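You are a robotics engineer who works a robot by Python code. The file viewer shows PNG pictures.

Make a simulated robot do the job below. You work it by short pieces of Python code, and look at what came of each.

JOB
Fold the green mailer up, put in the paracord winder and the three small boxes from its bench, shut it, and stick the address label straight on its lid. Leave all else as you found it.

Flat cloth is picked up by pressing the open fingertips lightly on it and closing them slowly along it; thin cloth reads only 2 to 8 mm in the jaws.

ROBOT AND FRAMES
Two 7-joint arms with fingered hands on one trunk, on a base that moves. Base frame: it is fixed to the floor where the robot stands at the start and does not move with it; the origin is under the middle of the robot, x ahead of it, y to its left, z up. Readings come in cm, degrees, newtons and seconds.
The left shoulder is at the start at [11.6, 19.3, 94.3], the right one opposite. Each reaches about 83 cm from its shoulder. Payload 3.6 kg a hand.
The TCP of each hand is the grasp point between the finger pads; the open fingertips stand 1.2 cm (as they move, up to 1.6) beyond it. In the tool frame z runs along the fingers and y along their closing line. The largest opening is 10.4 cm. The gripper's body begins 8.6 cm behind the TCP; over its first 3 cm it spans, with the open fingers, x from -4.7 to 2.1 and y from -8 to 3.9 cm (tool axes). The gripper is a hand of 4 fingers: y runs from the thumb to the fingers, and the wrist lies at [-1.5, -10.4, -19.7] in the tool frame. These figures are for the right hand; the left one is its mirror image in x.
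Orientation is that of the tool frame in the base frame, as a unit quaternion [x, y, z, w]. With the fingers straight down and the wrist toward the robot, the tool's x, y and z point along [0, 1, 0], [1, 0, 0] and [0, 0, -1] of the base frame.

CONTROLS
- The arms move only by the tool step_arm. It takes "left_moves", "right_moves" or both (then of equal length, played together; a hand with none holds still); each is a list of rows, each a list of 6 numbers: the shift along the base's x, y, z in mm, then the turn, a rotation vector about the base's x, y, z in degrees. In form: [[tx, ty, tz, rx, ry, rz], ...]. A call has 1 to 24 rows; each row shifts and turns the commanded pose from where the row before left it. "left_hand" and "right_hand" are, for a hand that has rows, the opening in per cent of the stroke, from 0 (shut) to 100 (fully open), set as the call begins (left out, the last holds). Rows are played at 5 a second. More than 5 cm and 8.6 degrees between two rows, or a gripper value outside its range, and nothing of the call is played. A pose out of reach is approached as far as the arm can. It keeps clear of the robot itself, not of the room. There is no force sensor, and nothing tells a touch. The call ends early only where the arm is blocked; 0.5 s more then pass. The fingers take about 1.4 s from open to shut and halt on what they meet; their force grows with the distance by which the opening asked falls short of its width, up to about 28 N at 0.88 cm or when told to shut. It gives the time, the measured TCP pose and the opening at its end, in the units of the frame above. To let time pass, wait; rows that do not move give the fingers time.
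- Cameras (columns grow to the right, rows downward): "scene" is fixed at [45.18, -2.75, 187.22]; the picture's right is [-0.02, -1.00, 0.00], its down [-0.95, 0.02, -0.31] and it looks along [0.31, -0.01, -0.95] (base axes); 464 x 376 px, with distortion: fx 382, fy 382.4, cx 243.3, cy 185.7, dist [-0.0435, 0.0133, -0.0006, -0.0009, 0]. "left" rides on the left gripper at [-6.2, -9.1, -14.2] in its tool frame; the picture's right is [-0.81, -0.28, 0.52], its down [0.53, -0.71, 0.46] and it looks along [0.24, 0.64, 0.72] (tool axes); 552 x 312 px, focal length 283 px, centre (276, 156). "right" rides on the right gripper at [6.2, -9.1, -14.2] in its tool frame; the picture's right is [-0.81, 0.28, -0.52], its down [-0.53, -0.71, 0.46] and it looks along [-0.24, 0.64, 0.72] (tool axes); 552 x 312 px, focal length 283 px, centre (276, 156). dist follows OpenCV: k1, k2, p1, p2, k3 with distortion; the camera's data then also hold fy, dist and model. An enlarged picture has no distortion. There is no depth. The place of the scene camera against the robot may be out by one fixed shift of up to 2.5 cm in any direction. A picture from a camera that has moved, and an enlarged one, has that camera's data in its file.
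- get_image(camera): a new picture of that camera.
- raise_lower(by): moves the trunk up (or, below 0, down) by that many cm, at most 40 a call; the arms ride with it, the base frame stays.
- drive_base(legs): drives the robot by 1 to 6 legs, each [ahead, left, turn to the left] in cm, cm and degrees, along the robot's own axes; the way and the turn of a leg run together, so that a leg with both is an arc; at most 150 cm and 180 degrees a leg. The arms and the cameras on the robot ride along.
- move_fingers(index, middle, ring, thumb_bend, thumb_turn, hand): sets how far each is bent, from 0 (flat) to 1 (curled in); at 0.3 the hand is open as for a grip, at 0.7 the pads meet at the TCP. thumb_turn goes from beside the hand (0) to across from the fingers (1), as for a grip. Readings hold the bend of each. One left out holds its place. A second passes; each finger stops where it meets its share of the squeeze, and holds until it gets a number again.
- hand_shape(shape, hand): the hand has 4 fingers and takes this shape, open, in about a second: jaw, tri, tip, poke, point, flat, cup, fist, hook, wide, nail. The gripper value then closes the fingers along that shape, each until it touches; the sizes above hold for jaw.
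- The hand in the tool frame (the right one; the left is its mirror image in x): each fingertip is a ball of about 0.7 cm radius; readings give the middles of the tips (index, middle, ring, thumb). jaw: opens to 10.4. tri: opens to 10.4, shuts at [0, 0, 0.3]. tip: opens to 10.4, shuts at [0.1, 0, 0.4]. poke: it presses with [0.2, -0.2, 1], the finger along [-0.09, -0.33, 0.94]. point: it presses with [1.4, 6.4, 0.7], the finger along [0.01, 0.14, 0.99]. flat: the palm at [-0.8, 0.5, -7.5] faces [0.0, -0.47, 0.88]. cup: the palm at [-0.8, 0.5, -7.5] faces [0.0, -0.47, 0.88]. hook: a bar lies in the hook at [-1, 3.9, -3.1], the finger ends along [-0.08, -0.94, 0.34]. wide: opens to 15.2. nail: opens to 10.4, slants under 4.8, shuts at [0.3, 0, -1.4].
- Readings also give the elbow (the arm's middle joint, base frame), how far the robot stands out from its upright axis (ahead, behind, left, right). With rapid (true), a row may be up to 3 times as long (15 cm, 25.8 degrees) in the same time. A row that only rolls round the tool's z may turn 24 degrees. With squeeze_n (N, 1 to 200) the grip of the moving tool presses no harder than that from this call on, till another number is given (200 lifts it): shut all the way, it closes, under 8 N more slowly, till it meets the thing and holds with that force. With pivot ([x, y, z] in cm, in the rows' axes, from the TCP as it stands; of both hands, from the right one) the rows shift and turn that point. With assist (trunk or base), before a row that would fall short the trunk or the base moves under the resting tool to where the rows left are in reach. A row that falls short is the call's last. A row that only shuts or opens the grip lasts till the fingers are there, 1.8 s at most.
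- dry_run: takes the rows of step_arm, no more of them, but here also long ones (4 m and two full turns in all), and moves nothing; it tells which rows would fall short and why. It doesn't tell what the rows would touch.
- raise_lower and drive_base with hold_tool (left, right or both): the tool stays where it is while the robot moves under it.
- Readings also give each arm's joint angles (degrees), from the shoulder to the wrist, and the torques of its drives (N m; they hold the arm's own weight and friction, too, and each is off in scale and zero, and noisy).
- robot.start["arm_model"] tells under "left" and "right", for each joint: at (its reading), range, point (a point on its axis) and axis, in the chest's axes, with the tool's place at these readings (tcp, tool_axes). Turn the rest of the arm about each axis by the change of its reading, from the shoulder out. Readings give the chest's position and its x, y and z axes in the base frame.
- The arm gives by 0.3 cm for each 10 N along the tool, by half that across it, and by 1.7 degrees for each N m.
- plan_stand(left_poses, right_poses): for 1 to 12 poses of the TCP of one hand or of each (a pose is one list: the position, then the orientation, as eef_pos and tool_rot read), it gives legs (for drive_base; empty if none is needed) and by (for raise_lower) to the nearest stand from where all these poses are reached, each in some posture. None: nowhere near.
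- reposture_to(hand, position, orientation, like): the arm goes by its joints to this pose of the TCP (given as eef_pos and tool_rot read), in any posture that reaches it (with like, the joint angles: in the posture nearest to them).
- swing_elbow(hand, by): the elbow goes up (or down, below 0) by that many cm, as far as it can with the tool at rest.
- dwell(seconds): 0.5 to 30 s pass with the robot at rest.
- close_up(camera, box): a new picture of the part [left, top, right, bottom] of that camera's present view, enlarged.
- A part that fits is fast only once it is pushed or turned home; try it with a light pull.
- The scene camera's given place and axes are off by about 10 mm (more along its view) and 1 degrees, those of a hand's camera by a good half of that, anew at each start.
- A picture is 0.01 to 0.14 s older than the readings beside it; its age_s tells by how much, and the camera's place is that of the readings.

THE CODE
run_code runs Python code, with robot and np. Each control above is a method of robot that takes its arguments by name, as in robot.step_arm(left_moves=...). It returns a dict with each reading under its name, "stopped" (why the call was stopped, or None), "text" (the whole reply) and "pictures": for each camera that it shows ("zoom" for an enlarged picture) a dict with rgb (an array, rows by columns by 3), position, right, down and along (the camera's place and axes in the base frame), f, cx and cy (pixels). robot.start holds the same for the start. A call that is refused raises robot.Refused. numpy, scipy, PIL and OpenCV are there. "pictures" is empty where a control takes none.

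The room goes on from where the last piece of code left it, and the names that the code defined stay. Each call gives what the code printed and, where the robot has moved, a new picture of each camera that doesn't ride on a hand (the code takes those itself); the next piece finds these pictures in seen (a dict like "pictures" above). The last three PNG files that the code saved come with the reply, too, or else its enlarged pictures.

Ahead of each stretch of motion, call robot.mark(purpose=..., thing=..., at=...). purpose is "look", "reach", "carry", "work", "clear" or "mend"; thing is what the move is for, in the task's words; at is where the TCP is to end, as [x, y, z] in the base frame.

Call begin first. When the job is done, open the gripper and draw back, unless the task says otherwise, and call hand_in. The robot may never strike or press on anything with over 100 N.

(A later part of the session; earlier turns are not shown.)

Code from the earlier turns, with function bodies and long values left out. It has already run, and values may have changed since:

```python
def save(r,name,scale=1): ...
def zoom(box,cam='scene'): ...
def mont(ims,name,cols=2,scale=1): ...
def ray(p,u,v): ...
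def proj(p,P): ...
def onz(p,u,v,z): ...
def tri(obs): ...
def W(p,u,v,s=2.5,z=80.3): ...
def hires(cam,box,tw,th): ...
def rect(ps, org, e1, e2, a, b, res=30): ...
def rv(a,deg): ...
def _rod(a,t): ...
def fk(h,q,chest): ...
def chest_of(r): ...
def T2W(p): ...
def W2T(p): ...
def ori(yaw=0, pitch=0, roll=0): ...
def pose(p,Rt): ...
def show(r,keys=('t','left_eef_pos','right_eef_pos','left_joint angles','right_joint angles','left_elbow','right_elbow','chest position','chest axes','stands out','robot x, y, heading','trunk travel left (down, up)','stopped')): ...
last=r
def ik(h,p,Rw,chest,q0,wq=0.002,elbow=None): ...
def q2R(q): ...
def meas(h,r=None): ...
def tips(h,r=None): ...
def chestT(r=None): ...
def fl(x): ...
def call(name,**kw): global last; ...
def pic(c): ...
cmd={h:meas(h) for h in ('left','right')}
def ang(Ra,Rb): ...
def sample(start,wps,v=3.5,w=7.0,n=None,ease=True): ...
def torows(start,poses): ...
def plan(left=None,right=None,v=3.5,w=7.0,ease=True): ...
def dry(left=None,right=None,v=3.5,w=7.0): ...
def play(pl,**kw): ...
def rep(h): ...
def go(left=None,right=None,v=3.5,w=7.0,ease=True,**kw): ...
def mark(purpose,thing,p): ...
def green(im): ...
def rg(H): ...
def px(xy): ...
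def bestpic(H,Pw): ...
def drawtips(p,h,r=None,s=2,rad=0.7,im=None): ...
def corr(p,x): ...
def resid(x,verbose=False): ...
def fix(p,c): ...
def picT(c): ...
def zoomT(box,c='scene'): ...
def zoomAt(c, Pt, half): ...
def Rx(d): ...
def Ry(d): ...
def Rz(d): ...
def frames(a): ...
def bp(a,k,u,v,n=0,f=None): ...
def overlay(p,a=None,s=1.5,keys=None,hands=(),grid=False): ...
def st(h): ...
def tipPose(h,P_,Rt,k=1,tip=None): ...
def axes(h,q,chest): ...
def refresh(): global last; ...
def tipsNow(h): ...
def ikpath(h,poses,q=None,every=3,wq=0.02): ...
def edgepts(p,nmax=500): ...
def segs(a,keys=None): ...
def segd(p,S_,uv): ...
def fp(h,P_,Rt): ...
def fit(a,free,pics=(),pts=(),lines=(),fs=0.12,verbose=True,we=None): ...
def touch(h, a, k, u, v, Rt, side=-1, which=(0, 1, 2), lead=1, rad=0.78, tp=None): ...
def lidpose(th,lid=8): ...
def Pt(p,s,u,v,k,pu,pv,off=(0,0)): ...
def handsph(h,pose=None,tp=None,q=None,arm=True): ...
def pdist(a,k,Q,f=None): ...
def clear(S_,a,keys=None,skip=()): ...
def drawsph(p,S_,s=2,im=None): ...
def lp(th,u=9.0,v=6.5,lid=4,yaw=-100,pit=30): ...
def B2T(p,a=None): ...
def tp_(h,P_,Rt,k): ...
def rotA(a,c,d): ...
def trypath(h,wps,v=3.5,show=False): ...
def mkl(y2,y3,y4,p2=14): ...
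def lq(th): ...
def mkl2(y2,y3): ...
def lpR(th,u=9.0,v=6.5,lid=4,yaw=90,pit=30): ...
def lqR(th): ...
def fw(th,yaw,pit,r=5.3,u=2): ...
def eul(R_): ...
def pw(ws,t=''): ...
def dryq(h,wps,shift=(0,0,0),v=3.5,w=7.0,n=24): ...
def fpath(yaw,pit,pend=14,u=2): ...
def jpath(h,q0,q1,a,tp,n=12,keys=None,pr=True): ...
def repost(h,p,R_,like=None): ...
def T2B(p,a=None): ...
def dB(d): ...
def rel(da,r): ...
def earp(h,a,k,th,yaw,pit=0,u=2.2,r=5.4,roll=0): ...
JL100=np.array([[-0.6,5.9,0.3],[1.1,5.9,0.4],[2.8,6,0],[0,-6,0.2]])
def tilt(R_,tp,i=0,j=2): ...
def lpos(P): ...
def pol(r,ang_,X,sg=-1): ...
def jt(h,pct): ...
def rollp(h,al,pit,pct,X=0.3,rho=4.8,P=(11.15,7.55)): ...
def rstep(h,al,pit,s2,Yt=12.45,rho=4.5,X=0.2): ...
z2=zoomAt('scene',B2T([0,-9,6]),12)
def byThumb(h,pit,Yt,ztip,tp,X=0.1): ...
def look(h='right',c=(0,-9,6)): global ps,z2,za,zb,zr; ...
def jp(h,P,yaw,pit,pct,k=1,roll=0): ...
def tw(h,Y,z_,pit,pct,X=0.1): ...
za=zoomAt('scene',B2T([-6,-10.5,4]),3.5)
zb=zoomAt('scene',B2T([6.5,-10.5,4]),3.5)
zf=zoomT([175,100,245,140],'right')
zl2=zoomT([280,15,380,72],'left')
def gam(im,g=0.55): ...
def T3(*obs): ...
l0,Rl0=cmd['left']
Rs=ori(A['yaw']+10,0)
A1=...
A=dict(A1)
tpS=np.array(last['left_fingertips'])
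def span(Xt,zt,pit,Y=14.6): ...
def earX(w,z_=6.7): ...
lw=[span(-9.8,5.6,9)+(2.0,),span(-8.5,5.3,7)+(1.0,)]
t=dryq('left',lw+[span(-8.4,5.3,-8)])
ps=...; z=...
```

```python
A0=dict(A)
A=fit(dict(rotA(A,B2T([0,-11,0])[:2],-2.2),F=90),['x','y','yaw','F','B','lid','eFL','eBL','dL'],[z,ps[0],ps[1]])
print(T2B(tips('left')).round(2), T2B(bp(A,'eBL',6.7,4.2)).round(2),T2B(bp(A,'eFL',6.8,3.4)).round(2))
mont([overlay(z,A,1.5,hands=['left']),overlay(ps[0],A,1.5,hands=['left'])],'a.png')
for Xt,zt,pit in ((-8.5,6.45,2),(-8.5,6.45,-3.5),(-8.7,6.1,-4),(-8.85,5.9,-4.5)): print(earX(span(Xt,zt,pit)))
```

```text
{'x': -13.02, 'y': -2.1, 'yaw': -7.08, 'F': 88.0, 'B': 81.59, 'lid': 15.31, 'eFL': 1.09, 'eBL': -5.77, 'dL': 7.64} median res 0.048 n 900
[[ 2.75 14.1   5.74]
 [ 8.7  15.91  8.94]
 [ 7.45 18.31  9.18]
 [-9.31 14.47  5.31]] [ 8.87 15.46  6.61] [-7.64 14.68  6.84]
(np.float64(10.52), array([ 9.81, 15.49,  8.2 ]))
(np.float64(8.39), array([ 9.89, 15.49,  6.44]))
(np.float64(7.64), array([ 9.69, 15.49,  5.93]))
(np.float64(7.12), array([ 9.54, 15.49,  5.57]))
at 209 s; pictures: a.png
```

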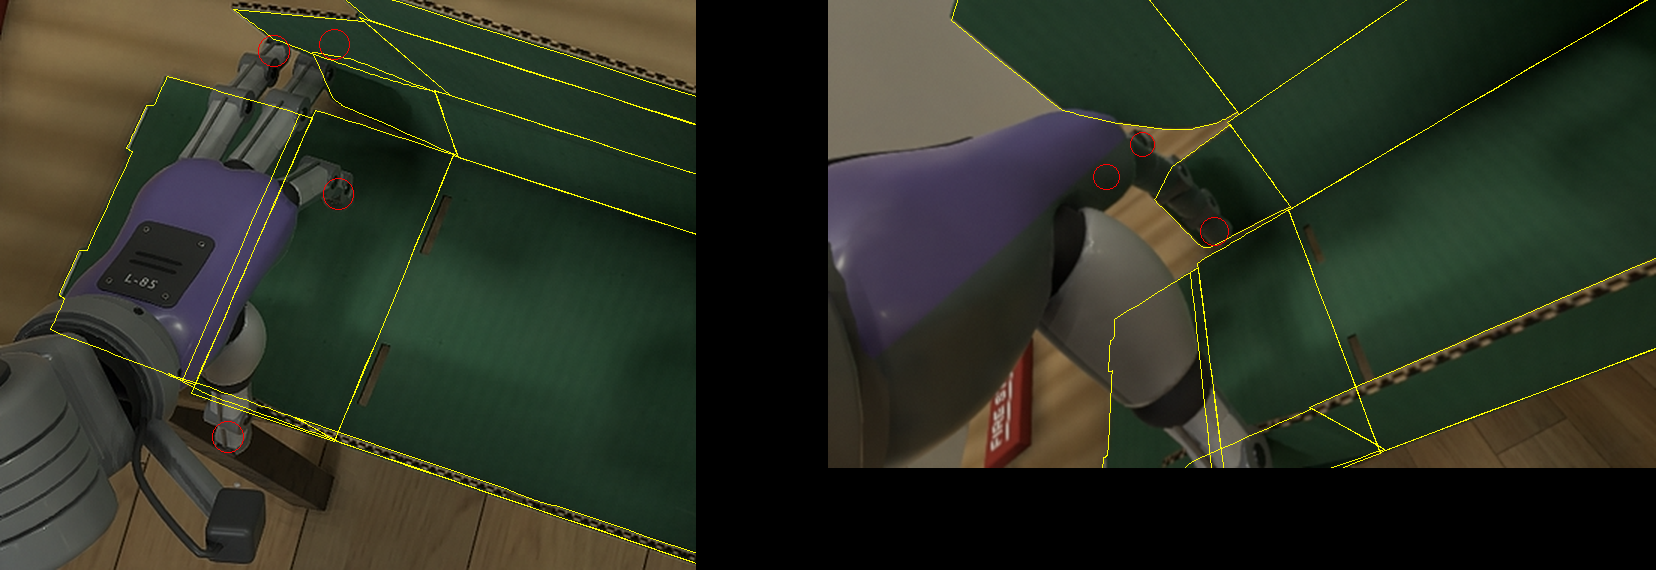

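```python
lw=[span(-8.5,6.45,2.5,14.3)+(0.7,),span(-8.5,6.45,-3.5,14.3)+(0.4,)]
r=go(left=lw); print(T2B(tips('left')).round(2)); st('left')
def lookL():
    global ps,z,A1
    ps=[picT(c) for c in ('left','right')]
    z=zoomAt('scene',B2T([0,2,5]),20)
    A1=fit(dict(A),['x','y','yaw','F','B','lid','eFL','eBL'],[z,ps[0],ps[1]])
    zz=zoomT([150,40,330,142],'left')
    mont([overlay(z,A1,1.5,hands=['left']),overlay(zz,None,1.5),overlay(ps[0],A1,1.5,hands=['left']),overlay(ps[1],None,1.5)],'a.png')
lookL()
```

```text
left t 210.8 at [-12.08  11.94   5.56] err [-0.04 -0.06  0.29] rot err [-0.1 -0.7 -0. ] w 10.49 q [75.6, 43.2, -58.4, 118.1, 35.0, -83.0, 54.4]
[[ 3.54 13.43  4.91]
 [ 9.88 15.14  6.93]
 [ 8.97 17.4   7.47]
 [-8.18 15.42  6.57]]
left bend [0.42, 0.0, 0.01, 0.13, 1.0] tips [[-0.61, 4.37, 0.44], [1.1, 10.6, -1.89], [3.36, 9.66, -2.38], [1.37, -7.42, -0.65]] tq [7.95, 3.87, 7.12, 2.95, 0.19, -0.07, -0.03] 
 tipsT [[-7.85, 10.79, 4.91], [-1.35, 11.7, 6.93], [-1.97, 14.06, 7.47], [-19.23, 14.21, 6.57]]
{'x': -12.69, 'y': -2.17, 'yaw': -8.94, 'F': 87.12, 'B': 81.66, 'lid': 15.38, 'eFL': 2.12, 'eBL': -2.3} median res 0.044 n 900
at 211 s; pictures: scene, a.png
```

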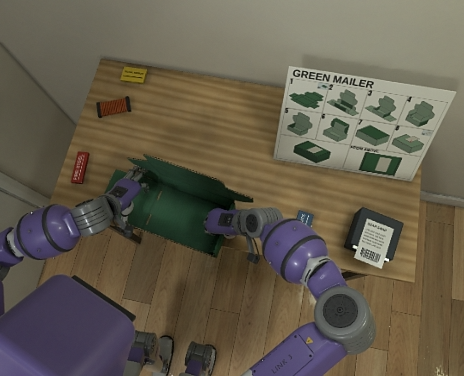

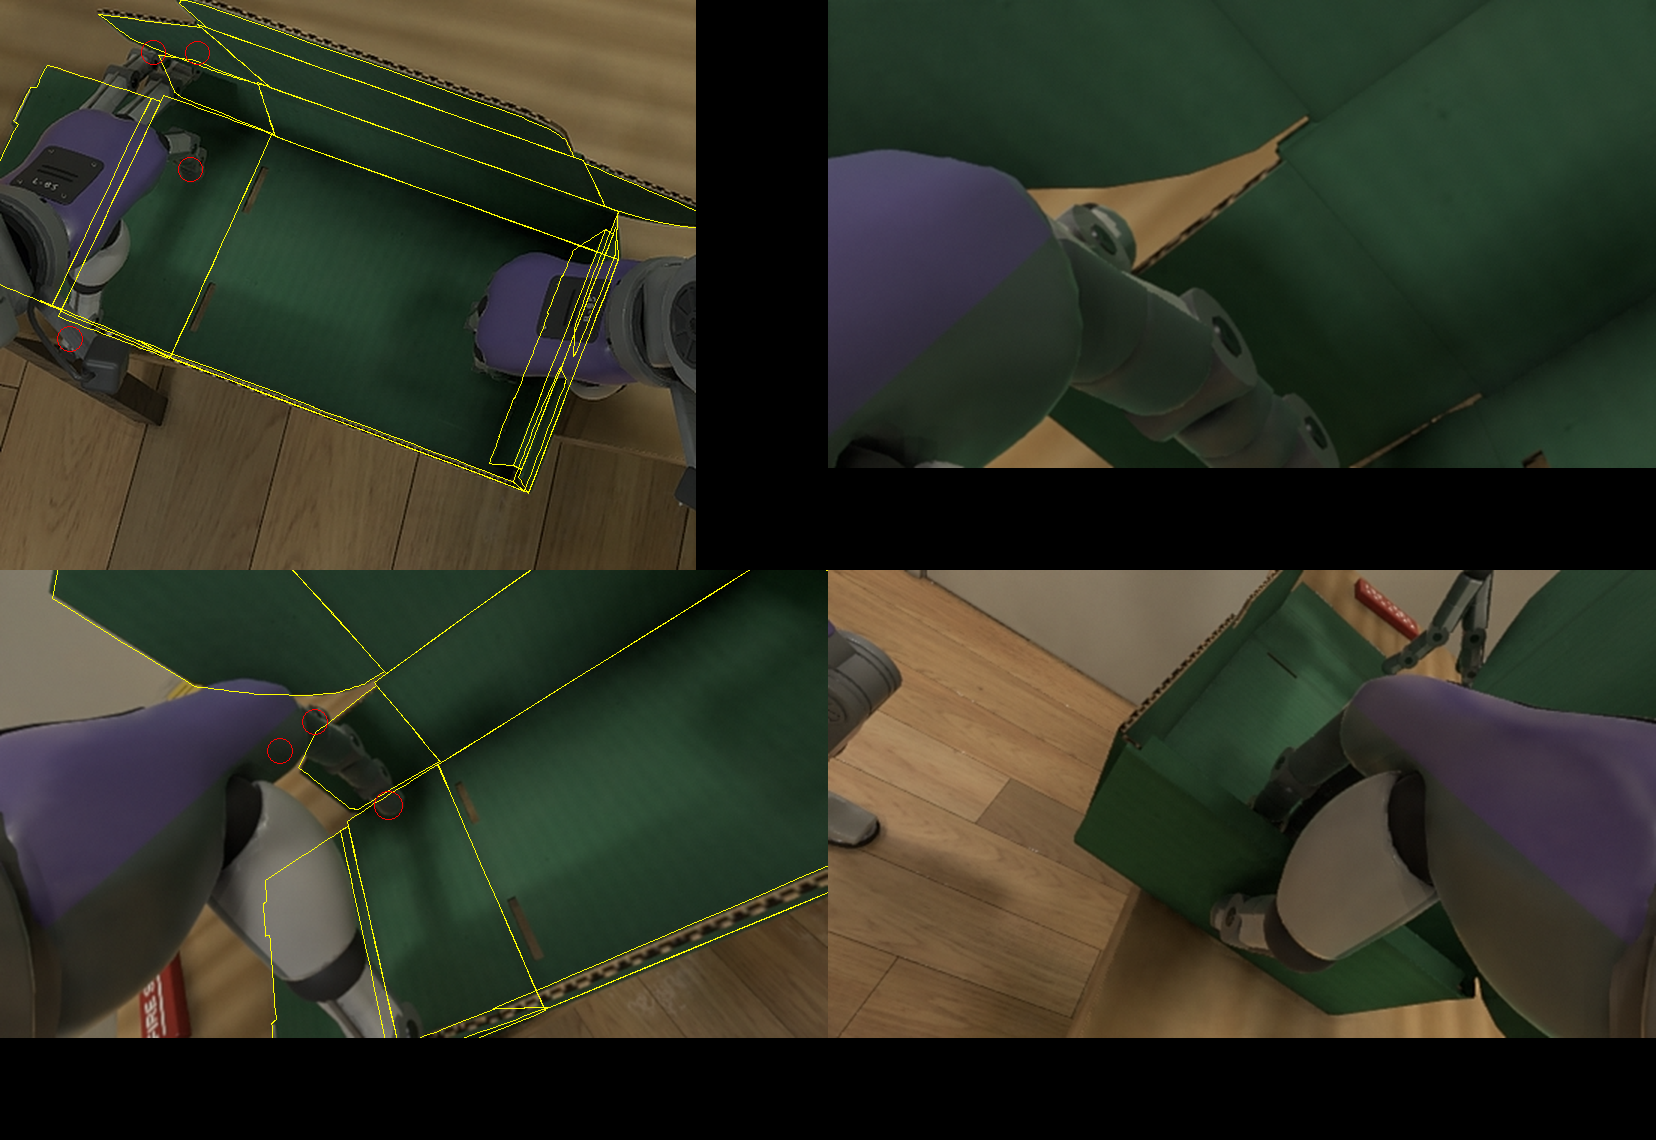

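```python
A=dict(A1)
mark('work','green mailer: draw front and back wall upright',cmd['left'][0])
r=call('move_fingers',hand='left',middle=0.11,thumb_bend=0.22); st('left')
l0,Rl0=cmd['left']
r=go(left=[(l0+[-1.0,0.1,0],Rl0,0.35)],right=[(cmd['right'][0]+dB([0,0.35,0]),cmd['right'][1])],right_hand=26,ease=False); st('left'); st('right')
A=dict(rotA(A,B2T([0,-11,0])[:2],2.2),F=90,B=88,s1R=50,s2R=102)
lookL()
```

```text
left bend [0.42, 0.09, 0.01, 0.24, 1.0] tips [[-0.61, 4.37, 0.44], [1.09, 9.41, -0.72], [3.36, 9.66, -2.38], [1.53, -6.63, -0.27]] tq [7.6, 3.66, 6.79, 3.17, 0.18, -0.18, 0.01] 
 tipsT [[-7.54, 10.8, 4.9], [-2.28, 11.85, 5.84], [-1.68, 14.07, 7.49], [-18.15, 14.28, 6.09]]
left t 214.6 at [-12.8   11.93   5.41] err [ 0.25 -0.16  0.14] rot err [ 0.  -0.9 -0.1] w 9.49 q [74.6, 44.2, -58.4, 120.2, 34.2, -83.3, 55.4]
right t 214.6 at [-15.13 -12.25   4.03] err [ 0.14 -0.08  0.08] rot err [ 0.   0.1 -0. ] w 2.89 q [128.0, 46.8, -127.3, 100.4, -48.0, 33.3, 115.4]
left bend [0.42, 0.1, 0.01, 0.34, 1.0] tips [[-0.61, 4.37, 0.44], [1.21, 9.19, -0.65], [3.36, 9.66, -2.38], [1.5, -6.4, -0.18]] tq [7.64, 3.36, 7.27, 3.61, 0.22, 0.12, -0.08] 
 tipsT [[-8.56, 10.79, 4.77], [-3.51, 11.99, 5.65], [-2.7, 14.05, 7.36], [-18.95, 14.21, 5.88]]
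right bend [0.61, 0.62, 0.63, 0.59, 1.0] tips [[0.7, 2.04, 0.33], [-1.14, 1.75, 0.33], [-2.81, 1.69, -0.05], [-0.04, -2.09, 0.23]] tq [11.0, -1.91, 8.8, 0.73, 0.53, -0.67, 0.05] 
 tipsT [[-15.69, -10.17, 3.74], [-13.88, -10.58, 3.73], [-12.21, -10.75, 4.1], [-15.22, -14.34, 3.76]]
{'x': -12.72, 'y': -2.27, 'yaw': -9.15, 'F': 84.09, 'B': 91.31, 'lid': 11.85, 'eFL': 11.5, 'eBL': 25.51} median res 0.058 n 900
at 215 s; pictures: scene, a.png
```

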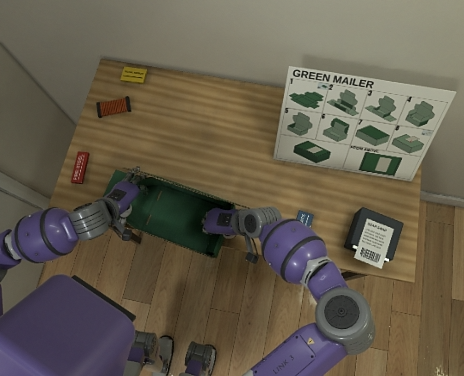

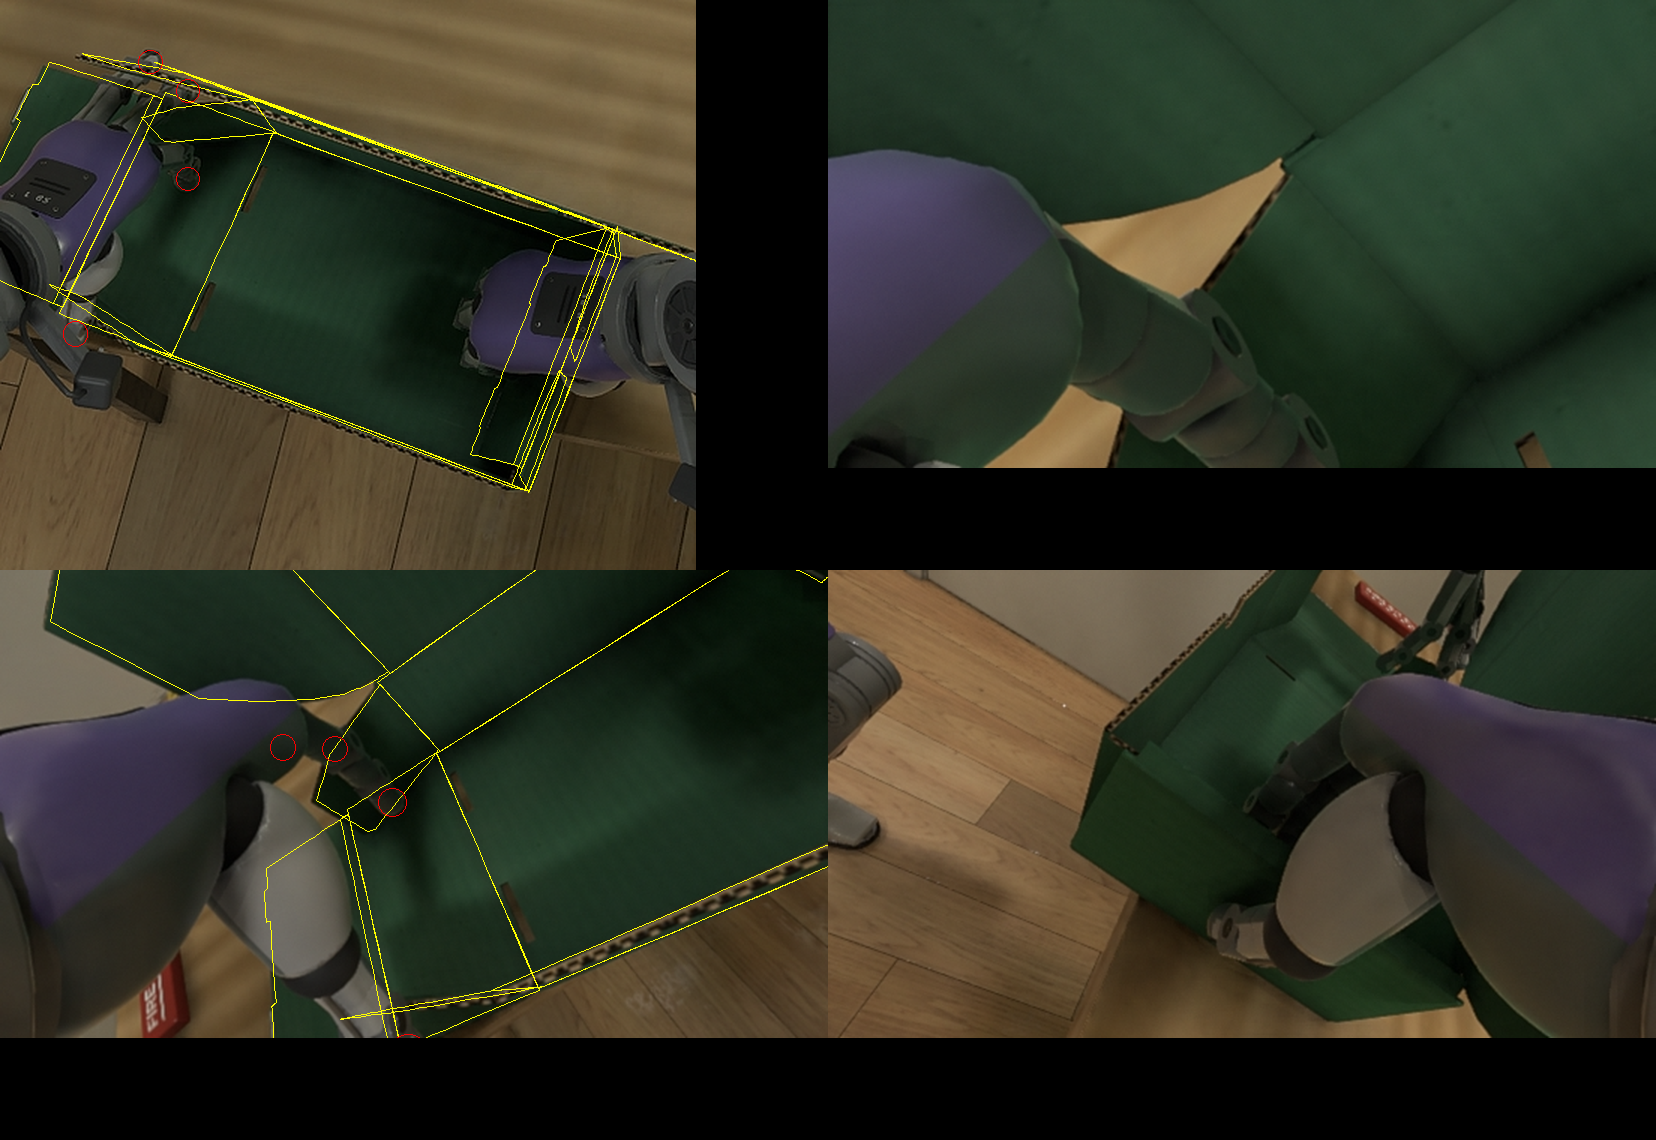

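```python
A=dict(A1)
l0,Rl0=cmd['left']; piv=l0+Rl0@np.array(last['left_fingertips'][1])
Rn=Rz(12)@Rl0; pn=piv+Rz(12)@(l0-piv)+dB([0.15,0,0])
r=go(left=[(pn,Rn,0.7)],w=4); st('left'); print(T2B(tips('left')).round(2))
A=dict(A,F=89)
lookL()
```

```text
left t 216.3 at [-12.38  10.08   5.44] err [ 0.29 -0.06  0.17] rot err [ 0.2 -0.5 -0.1] w 9.58 q [75.3, 36.6, -59.2, 118.1, 28.0, -94.2, 66.6]
left bend [0.42, 0.13, 0.01, 0.2, 1.0] tips [[-0.61, 4.37, 0.44], [1.16, 8.73, -0.21], [3.36, 9.66, -2.38], [1.7, -6.41, -0.28]] tq [8.77, 0.18, 7.02, 4.06, 0.0, 0.61, 0.1] 
 tipsT [[-8.01, 9.84, 4.77], [-3.79, 11.98, 5.19], [-2.93, 14.25, 7.32], [-18.89, 11.23, 6.06]]
[[ 2.72 12.7   4.77]
 [ 6.55 15.48  5.19]
 [ 7.03 17.86  7.32]
 [-8.24 12.34  6.06]]
{'x': -12.77, 'y': -2.52, 'yaw': -8.04, 'F': 92.4, 'B': 90.82, 'lid': 5.33, 'eFL': 23.04, 'eBL': 29.02} median res 0.039 n 900
at 216 s; pictures: scene, a.png
```

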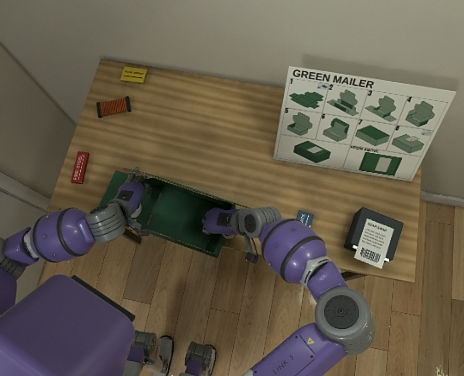

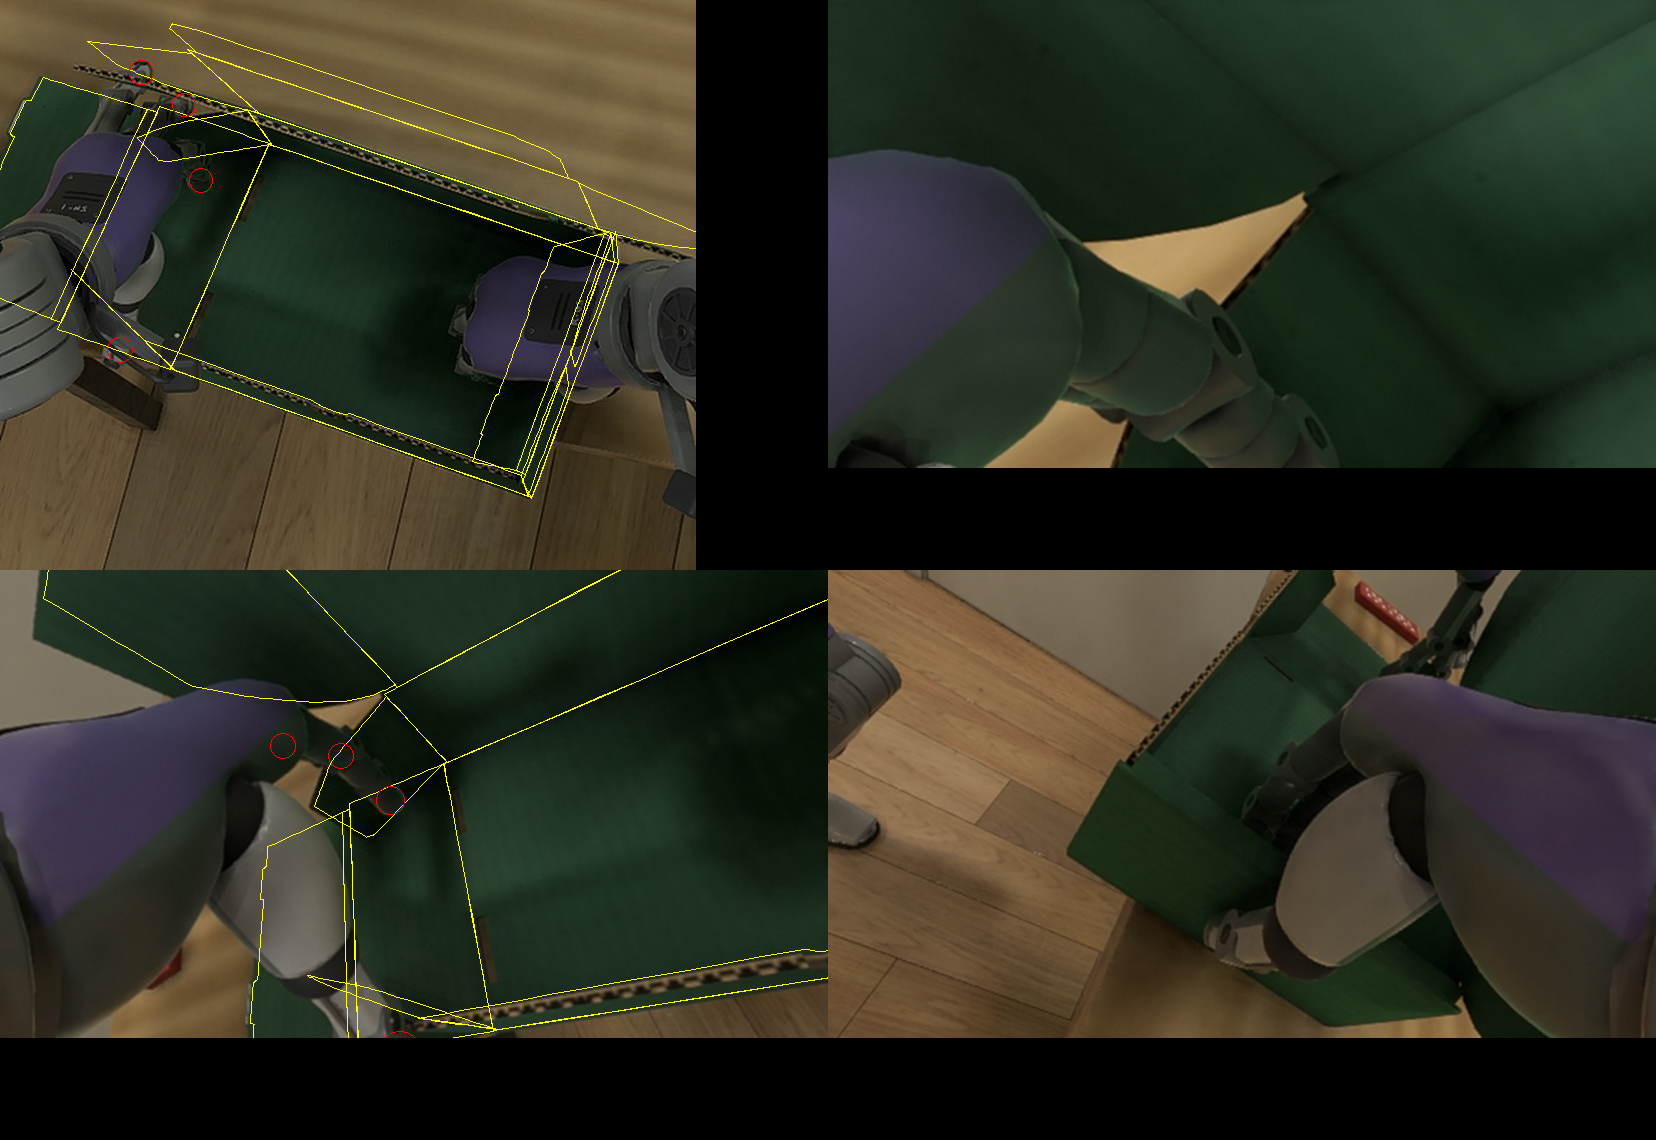

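```python
A=dict(A1,lid=13); print(T2B(cmd['right'][0]).round(2),T2B(tips('right')).round(2))
X0=T2B(cmd['right'][0])[0]
R90=ori(A['yaw']+90,1)
mark('work','green mailer: right inner wall out against the ears',B2T([X0,-11.15,3.5]))
p1=B2T([X0,-10.95,3.75]);p2=B2T([X0,-11.15,3.55])
r=play({'right':[(p1,R90),(p2,R90),(p2,R90),(p2,R90),(p2,R90)]},right_hand=0,squeeze_n=12); st('right'); print(T2B(tips('right')).round(2).tolist()); rep('left')
def lookR():
    global ps,za,zb,zf,z2
    ps=[picT(c) for c in ('left','right')]
    za=zoomAt('scene',B2T([-5,-10.5,4]),4.5); zb=zoomAt('scene',B2T([6,-10.5,4]),4); zf=zoomT([140,80,300,170],'right'); z2=zoomAt('scene',B2T([0,0,5]),20)
    mont([gam(overlay(za,None,1.4)),gam(overlay(zb,None,1.4)),gam(overlay(zf,None,1.4)),gam(overlay(z2,None,1.4),0.75)],'a.png')
lookR()
```

```text
[-1.12 -9.91  3.95] [[ -1.78  -7.79   3.66]
 [ -0.02  -7.96   3.61]
 [  1.7   -8.28   4.04]
 [ -0.84 -12.1    3.64]]
right t 217.8 at [-15.3  -13.43   3.72] err [ 0.15 -0.02  0.17] rot err [-0.1 -0.1 -0.1] w 1.67 q [126.6, 50.1, -126.3, 102.2, -53.4, 31.4, 121.3]
right bend [0.67, 0.67, 0.67, 0.64, 1.0] tips [[0.6, 1.25, 0.25], [-1.13, 1.23, 0.21], [-2.78, 1.17, -0.14], [0.11, -1.13, 0.07]] tq [10.19, -0.73, 8.25, 0.94, 0.56, -0.46, 0.11] 
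 tipsT [[-15.71, -12.1, 3.49], [-14.0, -12.37, 3.53], [-12.38, -12.67, 3.88], [-15.56, -14.53, 3.63]]
[[-1.57, -9.9, 3.49], [0.16, -9.92, 3.53], [1.81, -9.99, 3.88], [-1.09, -12.28, 3.63]]
left t 217.8 at [-12.49  10.01   5.45] err [ 0.18 -0.13  0.18] rot err [ 0.4 -0.3 -0.2] w 9.57 q [75.1, 36.5, -59.4, 117.8, 27.9, -94.1, 66.7]
at 218 s; pictures: scene, a.png
```

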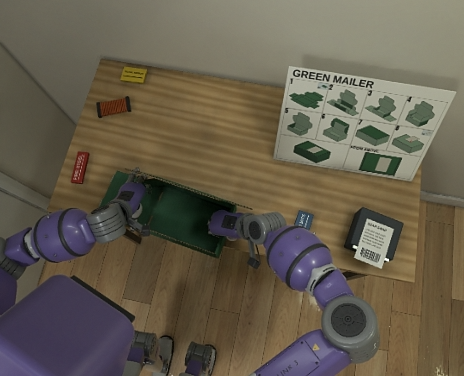

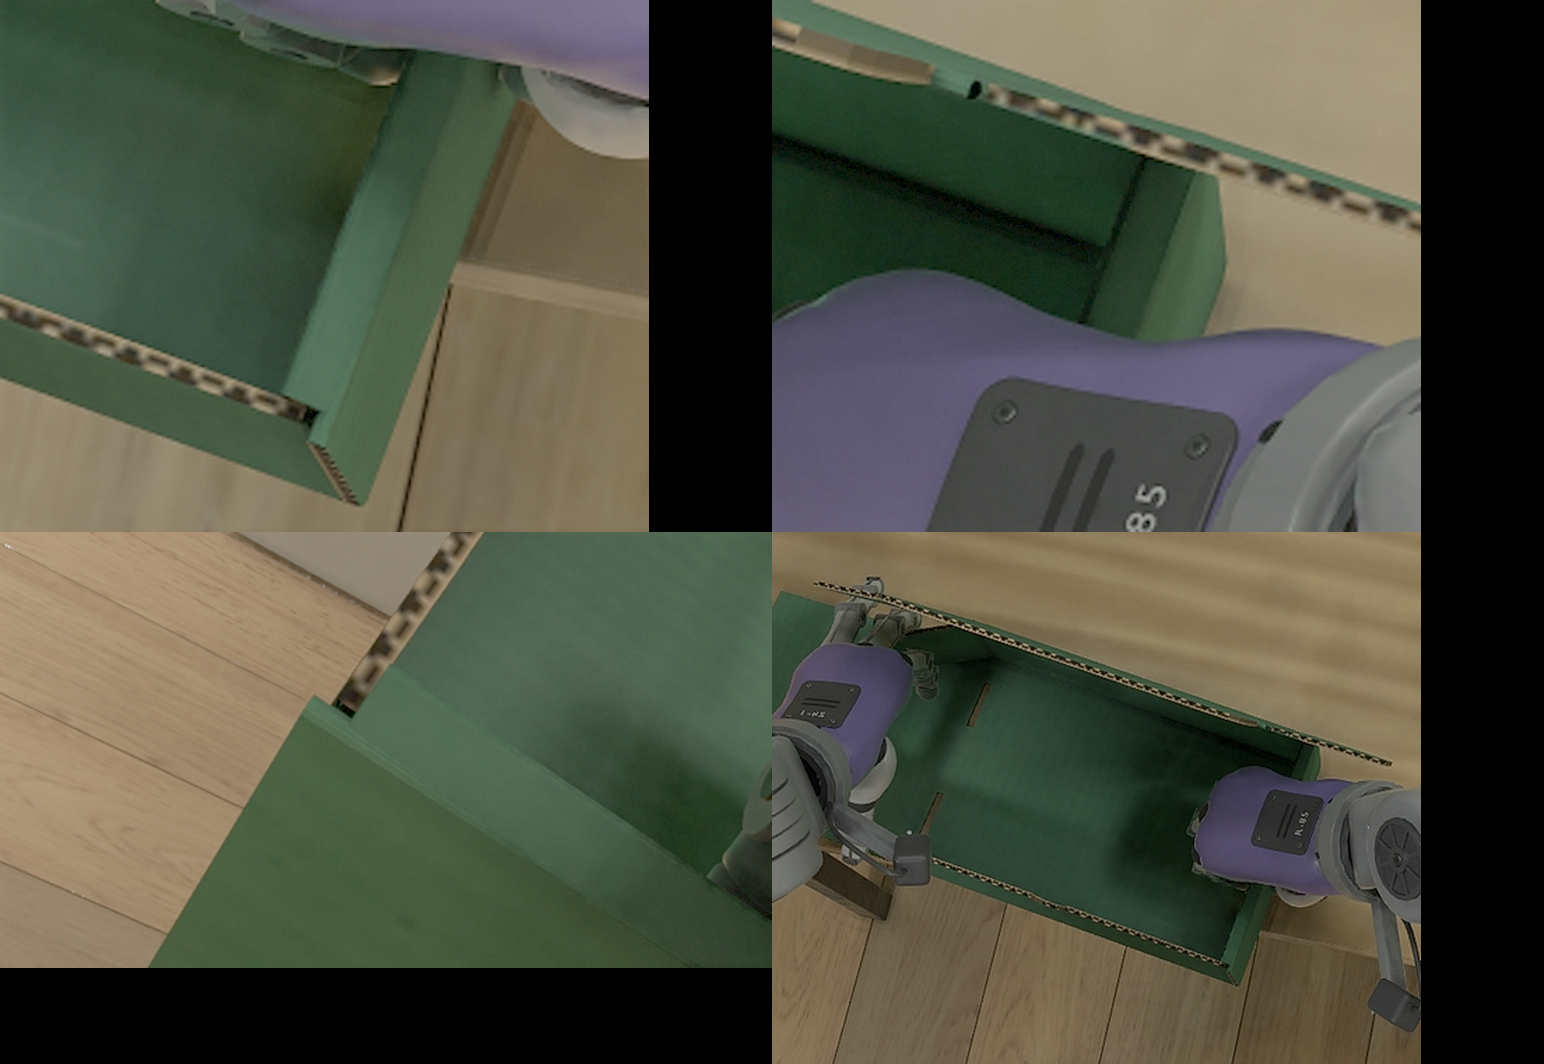

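```python
for nm,o in (('s2',[(za,(283,395),1.4),(zf,(393,133),1.4)]),('s1',[(za,(321,411),1.4),(zf,(352,185),1.4)]),('outer top',[(za,(322,446),1.4),(zf,(308,172),1.4)])):
    P,e=T3(*o); print(nm,T2B(P).round(2),e)
print('outer foot',T2B(onz(za,np.array([361,504])/1.4,0.0)) if False else '')
zl=zoomT([440,0,552,64],'left')
mont([gam(overlay(ps[0],None,1.5)),gam(overlay(zl,None,1.5)),gam(overlay(za,dict(A,oR=90,s1R=60,s2R=116),1.4))],'a.png')
```

```text
s2 [ -7.3  -11.02   7.88] [0.0, 0.0]
s1 [ -7.32 -11.53   7.51] [0.03, 0.03]
outer top [ -7.73 -11.71   7.51] [0.01, 0.01]
outer foot 
at 218 s; pictures: a.png
```

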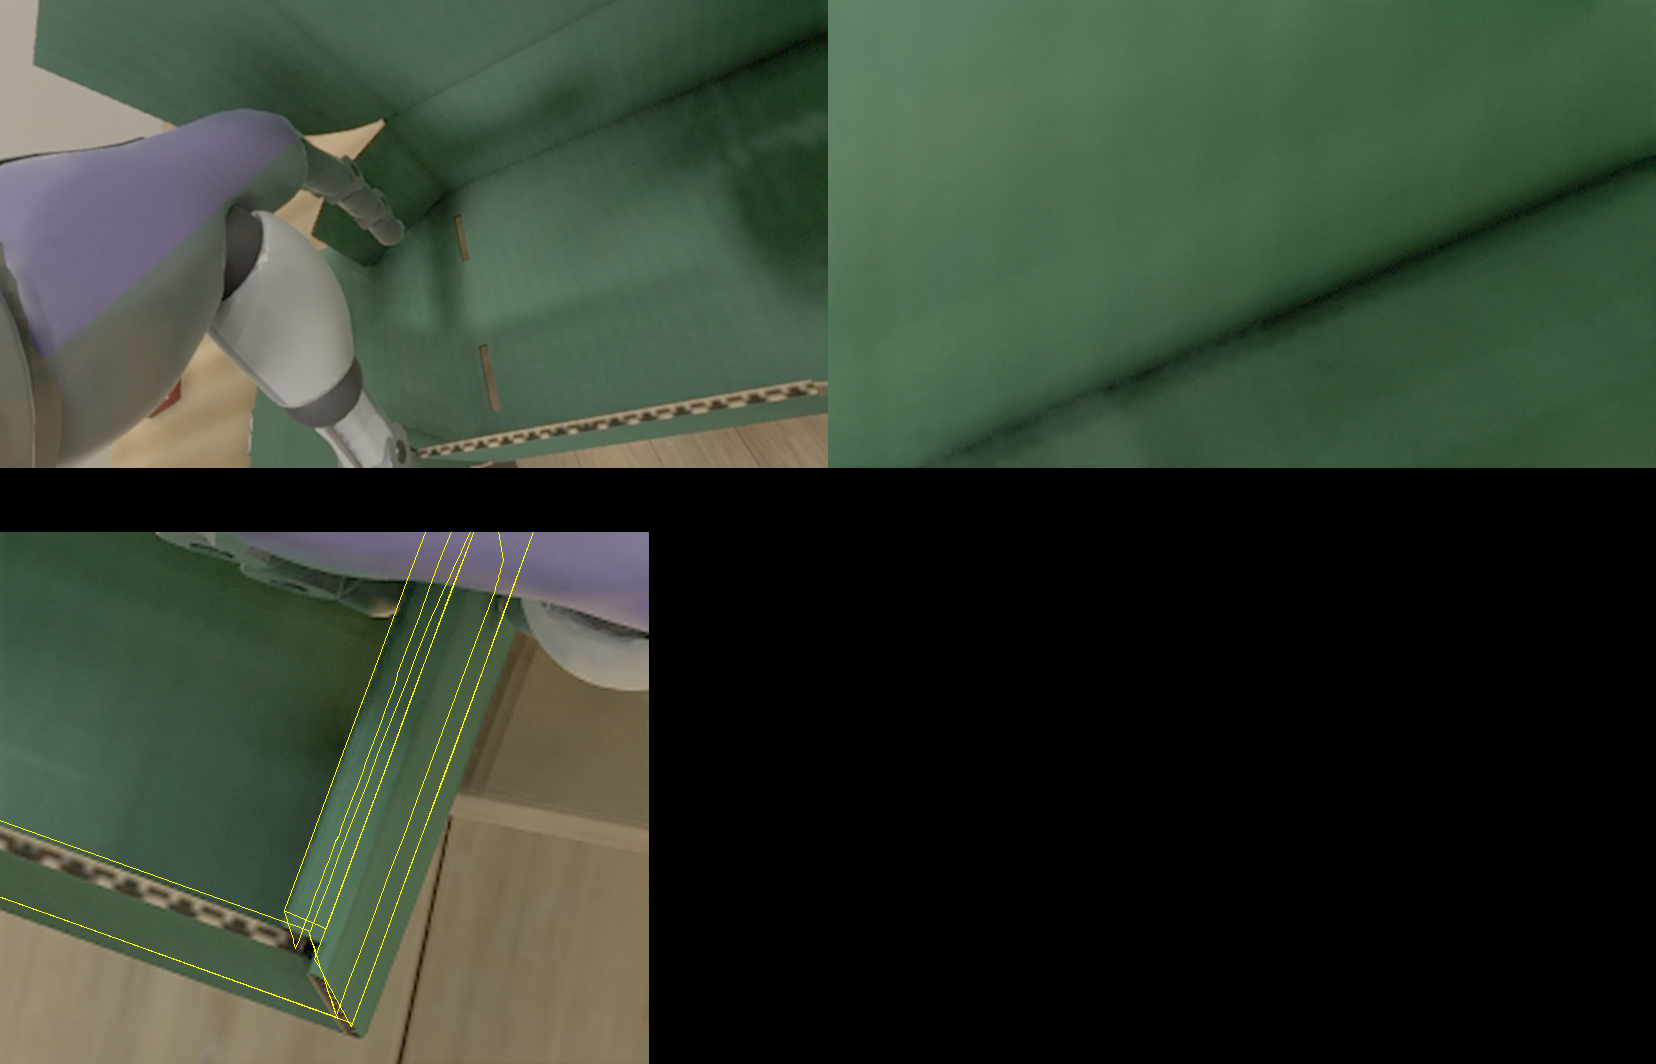

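```python
A=dict(A,x=A['x']-0.18,y=A['y']-0.08,oR=90,s1R=57,s2R=120,F=91)
PK=np.array([[-0.2,-0.1,0.3],[1.1,-0.5,-3.0],[2.8,-0.3,-3.2],[-0.3,-3.0,-2.0]])
def hh(S1,S2):
    best=(99,)
    for a,ra,na in S1:
        for b,rb,nb in S2:
            d=np.linalg.norm(a-b)-ra-rb
            if d<best[0]: best=(round(d,1),na,nb)
    return best
SR=handsph('right')
l0,Rl0=cmd['left']
for yw,pt,rl in ((-30,35,0),(-40,30,0),(-25,28,0),(-45,38,0),(-15,30,0)):
    R_=ori(A['yaw']+yw,pt,rl); p=B2T([-4.9,-11.15,8.3])-R_@PK[0]
    S_=handsph('left',(p,R_),PK,arm=False)
    lw=[(l0+[0,0,2.6],Rl0,1.3),(l0+dB([-3.5,0,6.0]),Rl0),(p+dB([-4,6,5]),R_),(p+[0,0,1.5],R_),(p,R_)]
    print(yw,pt,hh(S_,SR),clear(S_,A)[:3],dryq('left',lw)[:120]); Q=trypath('left',lw)
```

```text
-30 35 (np.float64(-0.6), 'f1', 'palm') [(-0.2, 'iR', 'f0'), (-0.2, 'sR', 'f0'), (0.2, 'oR', 'f0')] every row is in reach
left n 16 maxerr 0.0 at 3 maxstep [2. 5. 3. 7. 6. 6. 3.] min [  70.   24.  -81.  119.  -15. -104.   62.] max [ 80.  39. -57. 143.  36. -61.  71.] end [ 70.  24. -81. 125. -15. -61.  64.]
-40 30 (np.float64(-1.3), 'f2', 'palm') [(-0.2, 'iR', 'f0'), (-0.2, 'sR', 'f0'), (0.2, 'oR', 'f0')] every row is in reach
left n 16 maxerr 0.0 at 3 maxstep [2. 6. 2. 7. 3. 6. 3.] min [  72.   26.  -76.  119.    4. -104.   49.] max [ 80.  40. -57. 141.  36. -53.  71.] end [ 72.  26. -76. 123.   4. -53.  50.]
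-25 28 (np.float64(-1.1), 'f1', 'palm') [(-0.2, 'iR', 'f0'), (-0.2, 'sR', 'f0'), (0.2, 'oR', 'f0')] every row is in reach
left n 15 maxerr 0.0 at 3 maxstep [1. 5. 3. 7. 5. 5. 3.] min [  75.   19.  -83.  119.   -7. -104.   63.] max [ 80.  39. -57. 142.  36. -74.  71.] end [ 75.  20. -83. 124.  -7. -74.  65.]
-45 38 (np.float64(-0.7), 'f2', 'palm') [(-0.2, 'iR', 'f0'), (-0.2, 'sR', 'f0'), (0.2, 'oR', 'f0')] every row is in reach
left n 18 maxerr 0.0 at 3 maxstep [2. 6. 1. 6. 4. 7. 3.] min [  67.   30.  -74.  119.   -2. -104.   49.] max [ 80.  45. -57. 142.  36. -38.  71.] end [ 67.  30. -74. 122.  -2. -38.  49.]
-15 30 (np.float64(-0.8), 'f1', 'palm') [(-0.2, 'iR', 'f0'), (-0.2, 'sR', 'f0'), (0.2, 'oR', 'f0')] every row is in reach
left n 14 maxerr 0.0 at 3 maxstep [1. 4. 5. 7. 8. 5. 3.] min [  76.   14.  -88.  119.  -15. -104.   67.] max [ 80.  39. -57. 142.  36. -86.  74.] end [ 76.  15. -88. 123. -15. -86.  74.]
at 218 s; pictures: scene
```

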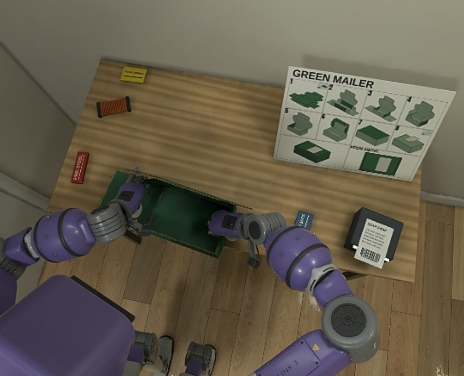

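```python
r0,Rr0=cmd['right']
mark('reach','green mailer: top of right inner wall',B2T([-5.5,-11.15,8.6]))
r=play({'right':[(r0+[0,0,-0.15],Rr0),(r0+[0,0,-0.25],Rr0),(r0+[0,0,-0.25],Rr0)]},right_hand=0,squeeze_n=200)
RP=ori(A['yaw']-12,42); pP=B2T([-5.5,-11.1,8.5])-RP@PK[0]
lw=[(l0+[0,0,2.6],Rl0,1.3),(l0+dB([-3.5,0,6.0]),Rl0),(B2T([-12,0,14]),ori(A['yaw']-8,28))]
tpS=np.array(last['left_fingertips'])
for p,R_ in sample(cmd['left'],lw,3.2): print(T2B(p+R_@tpS[1]).round(1),clear(handsph('left',(p,R_),tpS,arm=False),A)[:2])
t=dryq('left',lw+[(pP+dB([-2,1,2]),RP),(pP,RP)]); print(t)
if t.startswith('every'):
    r=go(left=lw,v=3.2); r=call('hand_shape',hand='left',shape='poke'); st('left'); rep('right')
    lookR()
```

```text
right t 218.6 at [-15.43 -13.52   3.46] err [ 0.01 -0.11  0.16] rot err [-0.1  0.1 -0.1] w 1.09 q [126.3, 50.0, -126.2, 102.0, -53.3, 31.5, 121.0]
[ 6.7 15.7  5.6] [(0.3, 'dL', 'f1'), (0.4, 'eBL', 'f1')]
[ 6.7 15.7  6.9] [(-0.1, 'dL', 'f1'), (0.8, 'eFL', 'thumb')]
[ 5.6 15.7  8.6] [(0.2, 'dL', 'f1'), (1.3, 'eBL', 'f1')]
[ 3.4 15.7 10.8] [(1.0, 'dL', 'f2'), (3.8, 'eBL', 'f1')]
[ 2.2 13.  12.2] [(1.5, 'dL', 'f2'), (3.9, 'lid', 'f1')]
[ 1.  10.2 13.6] [(2.8, 'dL', 'f2'), (3.5, 'lid', 'f2')]
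[-0.4  7.3 15. ] [(4.1, 'lid', 'f2'), (4.2, 'dL', 'f2')]
[-1.9  4.4 16.3] [(5.3, 'lid', 'f2'), (5.4, 'tuck', 'f2')]
[-3.5  1.5 17.6] [(6.6, 'lid', 'f2'), (6.6, 'tuck', 'f2')]
[-4.3  0.1 18.3] [(7.3, 'tuck', 'f2'), (7.4, 'lid', 'f2')]
left hand would fall short: row 7, 8, 9 (row 7: joint 4 at its end (1 is at the shoulder); short by 0.6 cm and 2.0 degrees; another posture of the arm reaches the last pose; with assist the robot looks for a place from which the rows are in reach)
at 219 s; pictures: scene
```

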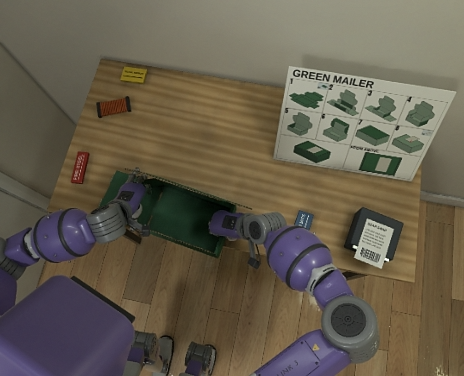

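```python
st('right'); print(T2B(tips('right')).round(2)); lookR()
```

```text
right bend [0.7, 0.69, 0.69, 0.66, 1.0] tips [[0.5, 1.0, 0.29], [-1.12, 0.95, 0.15], [-2.84, 0.96, -0.14], [-0.07, -0.93, 0.13]] tq [9.04, -2.52, 8.71, 0.78, 0.64, -1.43, 0.07] 
 tipsT [[-15.78, -12.45, 3.19], [-14.19, -12.74, 3.32], [-12.48, -12.97, 3.61], [-15.49, -14.45, 3.31]]
[[ -1.43 -10.15   3.19]
 [  0.19 -10.2    3.32]
 [  1.91 -10.2    3.61]
 [ -0.86 -12.08   3.31]]
at 219 s; pictures: a.png
```

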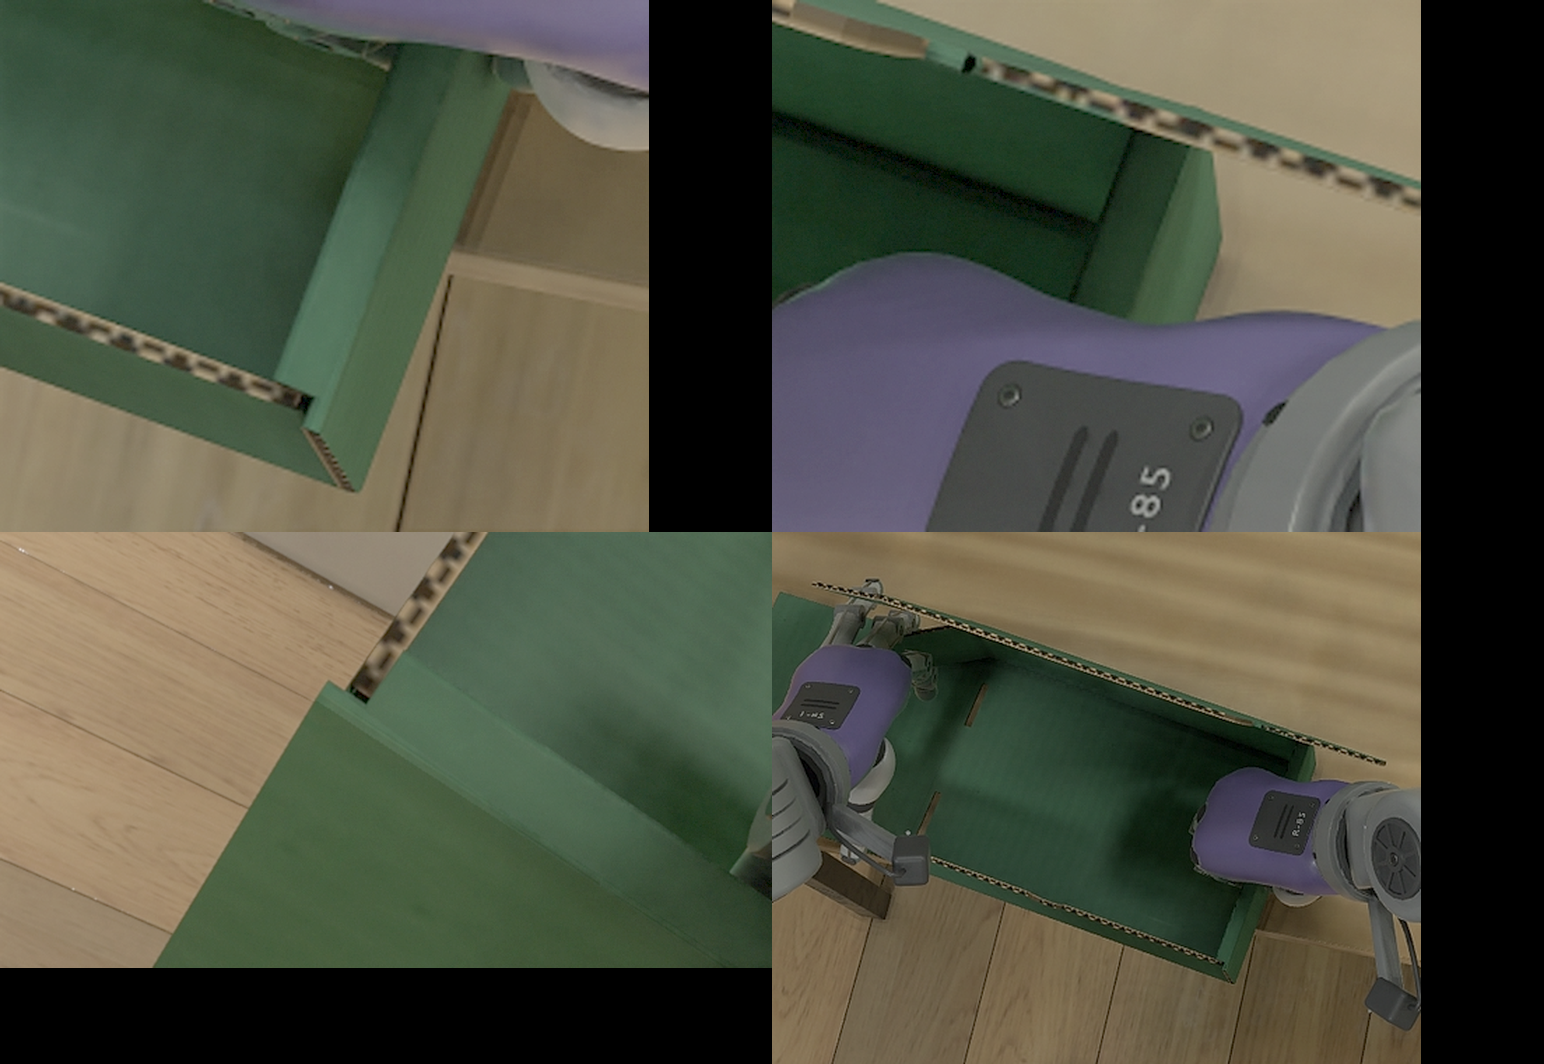

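```python
ok=False
for mid,yw,pt in (([-8.5,-3,12.5],-10,30),([-7.5,-3,12.5],-10,25),([-7,-3,12],-12,20)):
    lw=[(l0+[0,0,2.6],Rl0,1.3),(l0+dB([-2.8,0,5.2]),Rl0),(B2T([-5,6,11.5]),ori(A['yaw']-2,4)),(B2T(mid),ori(A['yaw']+yw,pt))]
    t=dryq('left',lw+[(pP+dB([-2,1,2]),RP),(pP,RP)]); print(t[:150])
    cl=[(clear(handsph('left',(p,R_),tpS,arm=False),A)[0],hh(handsph('left',(p,R_),tpS,arm=False),SR)) for p,R_ in sample(cmd['left'],lw,3.2)[2:]]; print(min(c[0] for c in cl),min(c[1] for c in cl))
    if t.startswith('every') and min(c[1] for c in cl)[0]>1: ok=True; break
if ok:
    r=go(left=lw,v=3.2); r=call('hand_shape',hand='left',shape='poke'); st('left'); rep('right')
    lookR()
```

```text
every row is in reach
(0.0, 'dL', 'f2') (np.float64(3.9), 'f0', 'palm')
left t 221.6 at [-21.66  -4.49  12.6 ] err [ 0.13 -0.11  0.1 ] rot err [0.1 0.  0. ] w 9.38 q [73.7, 25.3, -82.5, 140.7, -14.7, -96.0, 69.3]
left bend [0.7, 0.9, 0.92, 1.0, 0.95] tips [[-0.19, 0.45, 0.46], [0.89, -0.32, -4.31], [2.44, -0.68, -5.08], [-0.98, 0.19, -3.89]] tq [7.03, -0.68, 7.1, 4.98, -0.81, 0.32, -0.06] 
 tipsT [[-21.13, -4.86, 12.43], [-23.7, -2.89, 16.18], [-23.88, -1.2, 16.67], [-23.66, -4.87, 16.06]]
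right t 223.2 at [-15.39 -13.33   3.47] err [0.05 0.08 0.17] rot err [ 0.   0.1 -0.1] w 0.97 q [126.7, 50.0, -126.2, 102.3, -53.4, 31.5, 121.3]
at 223 s; pictures: scene, a.png
```

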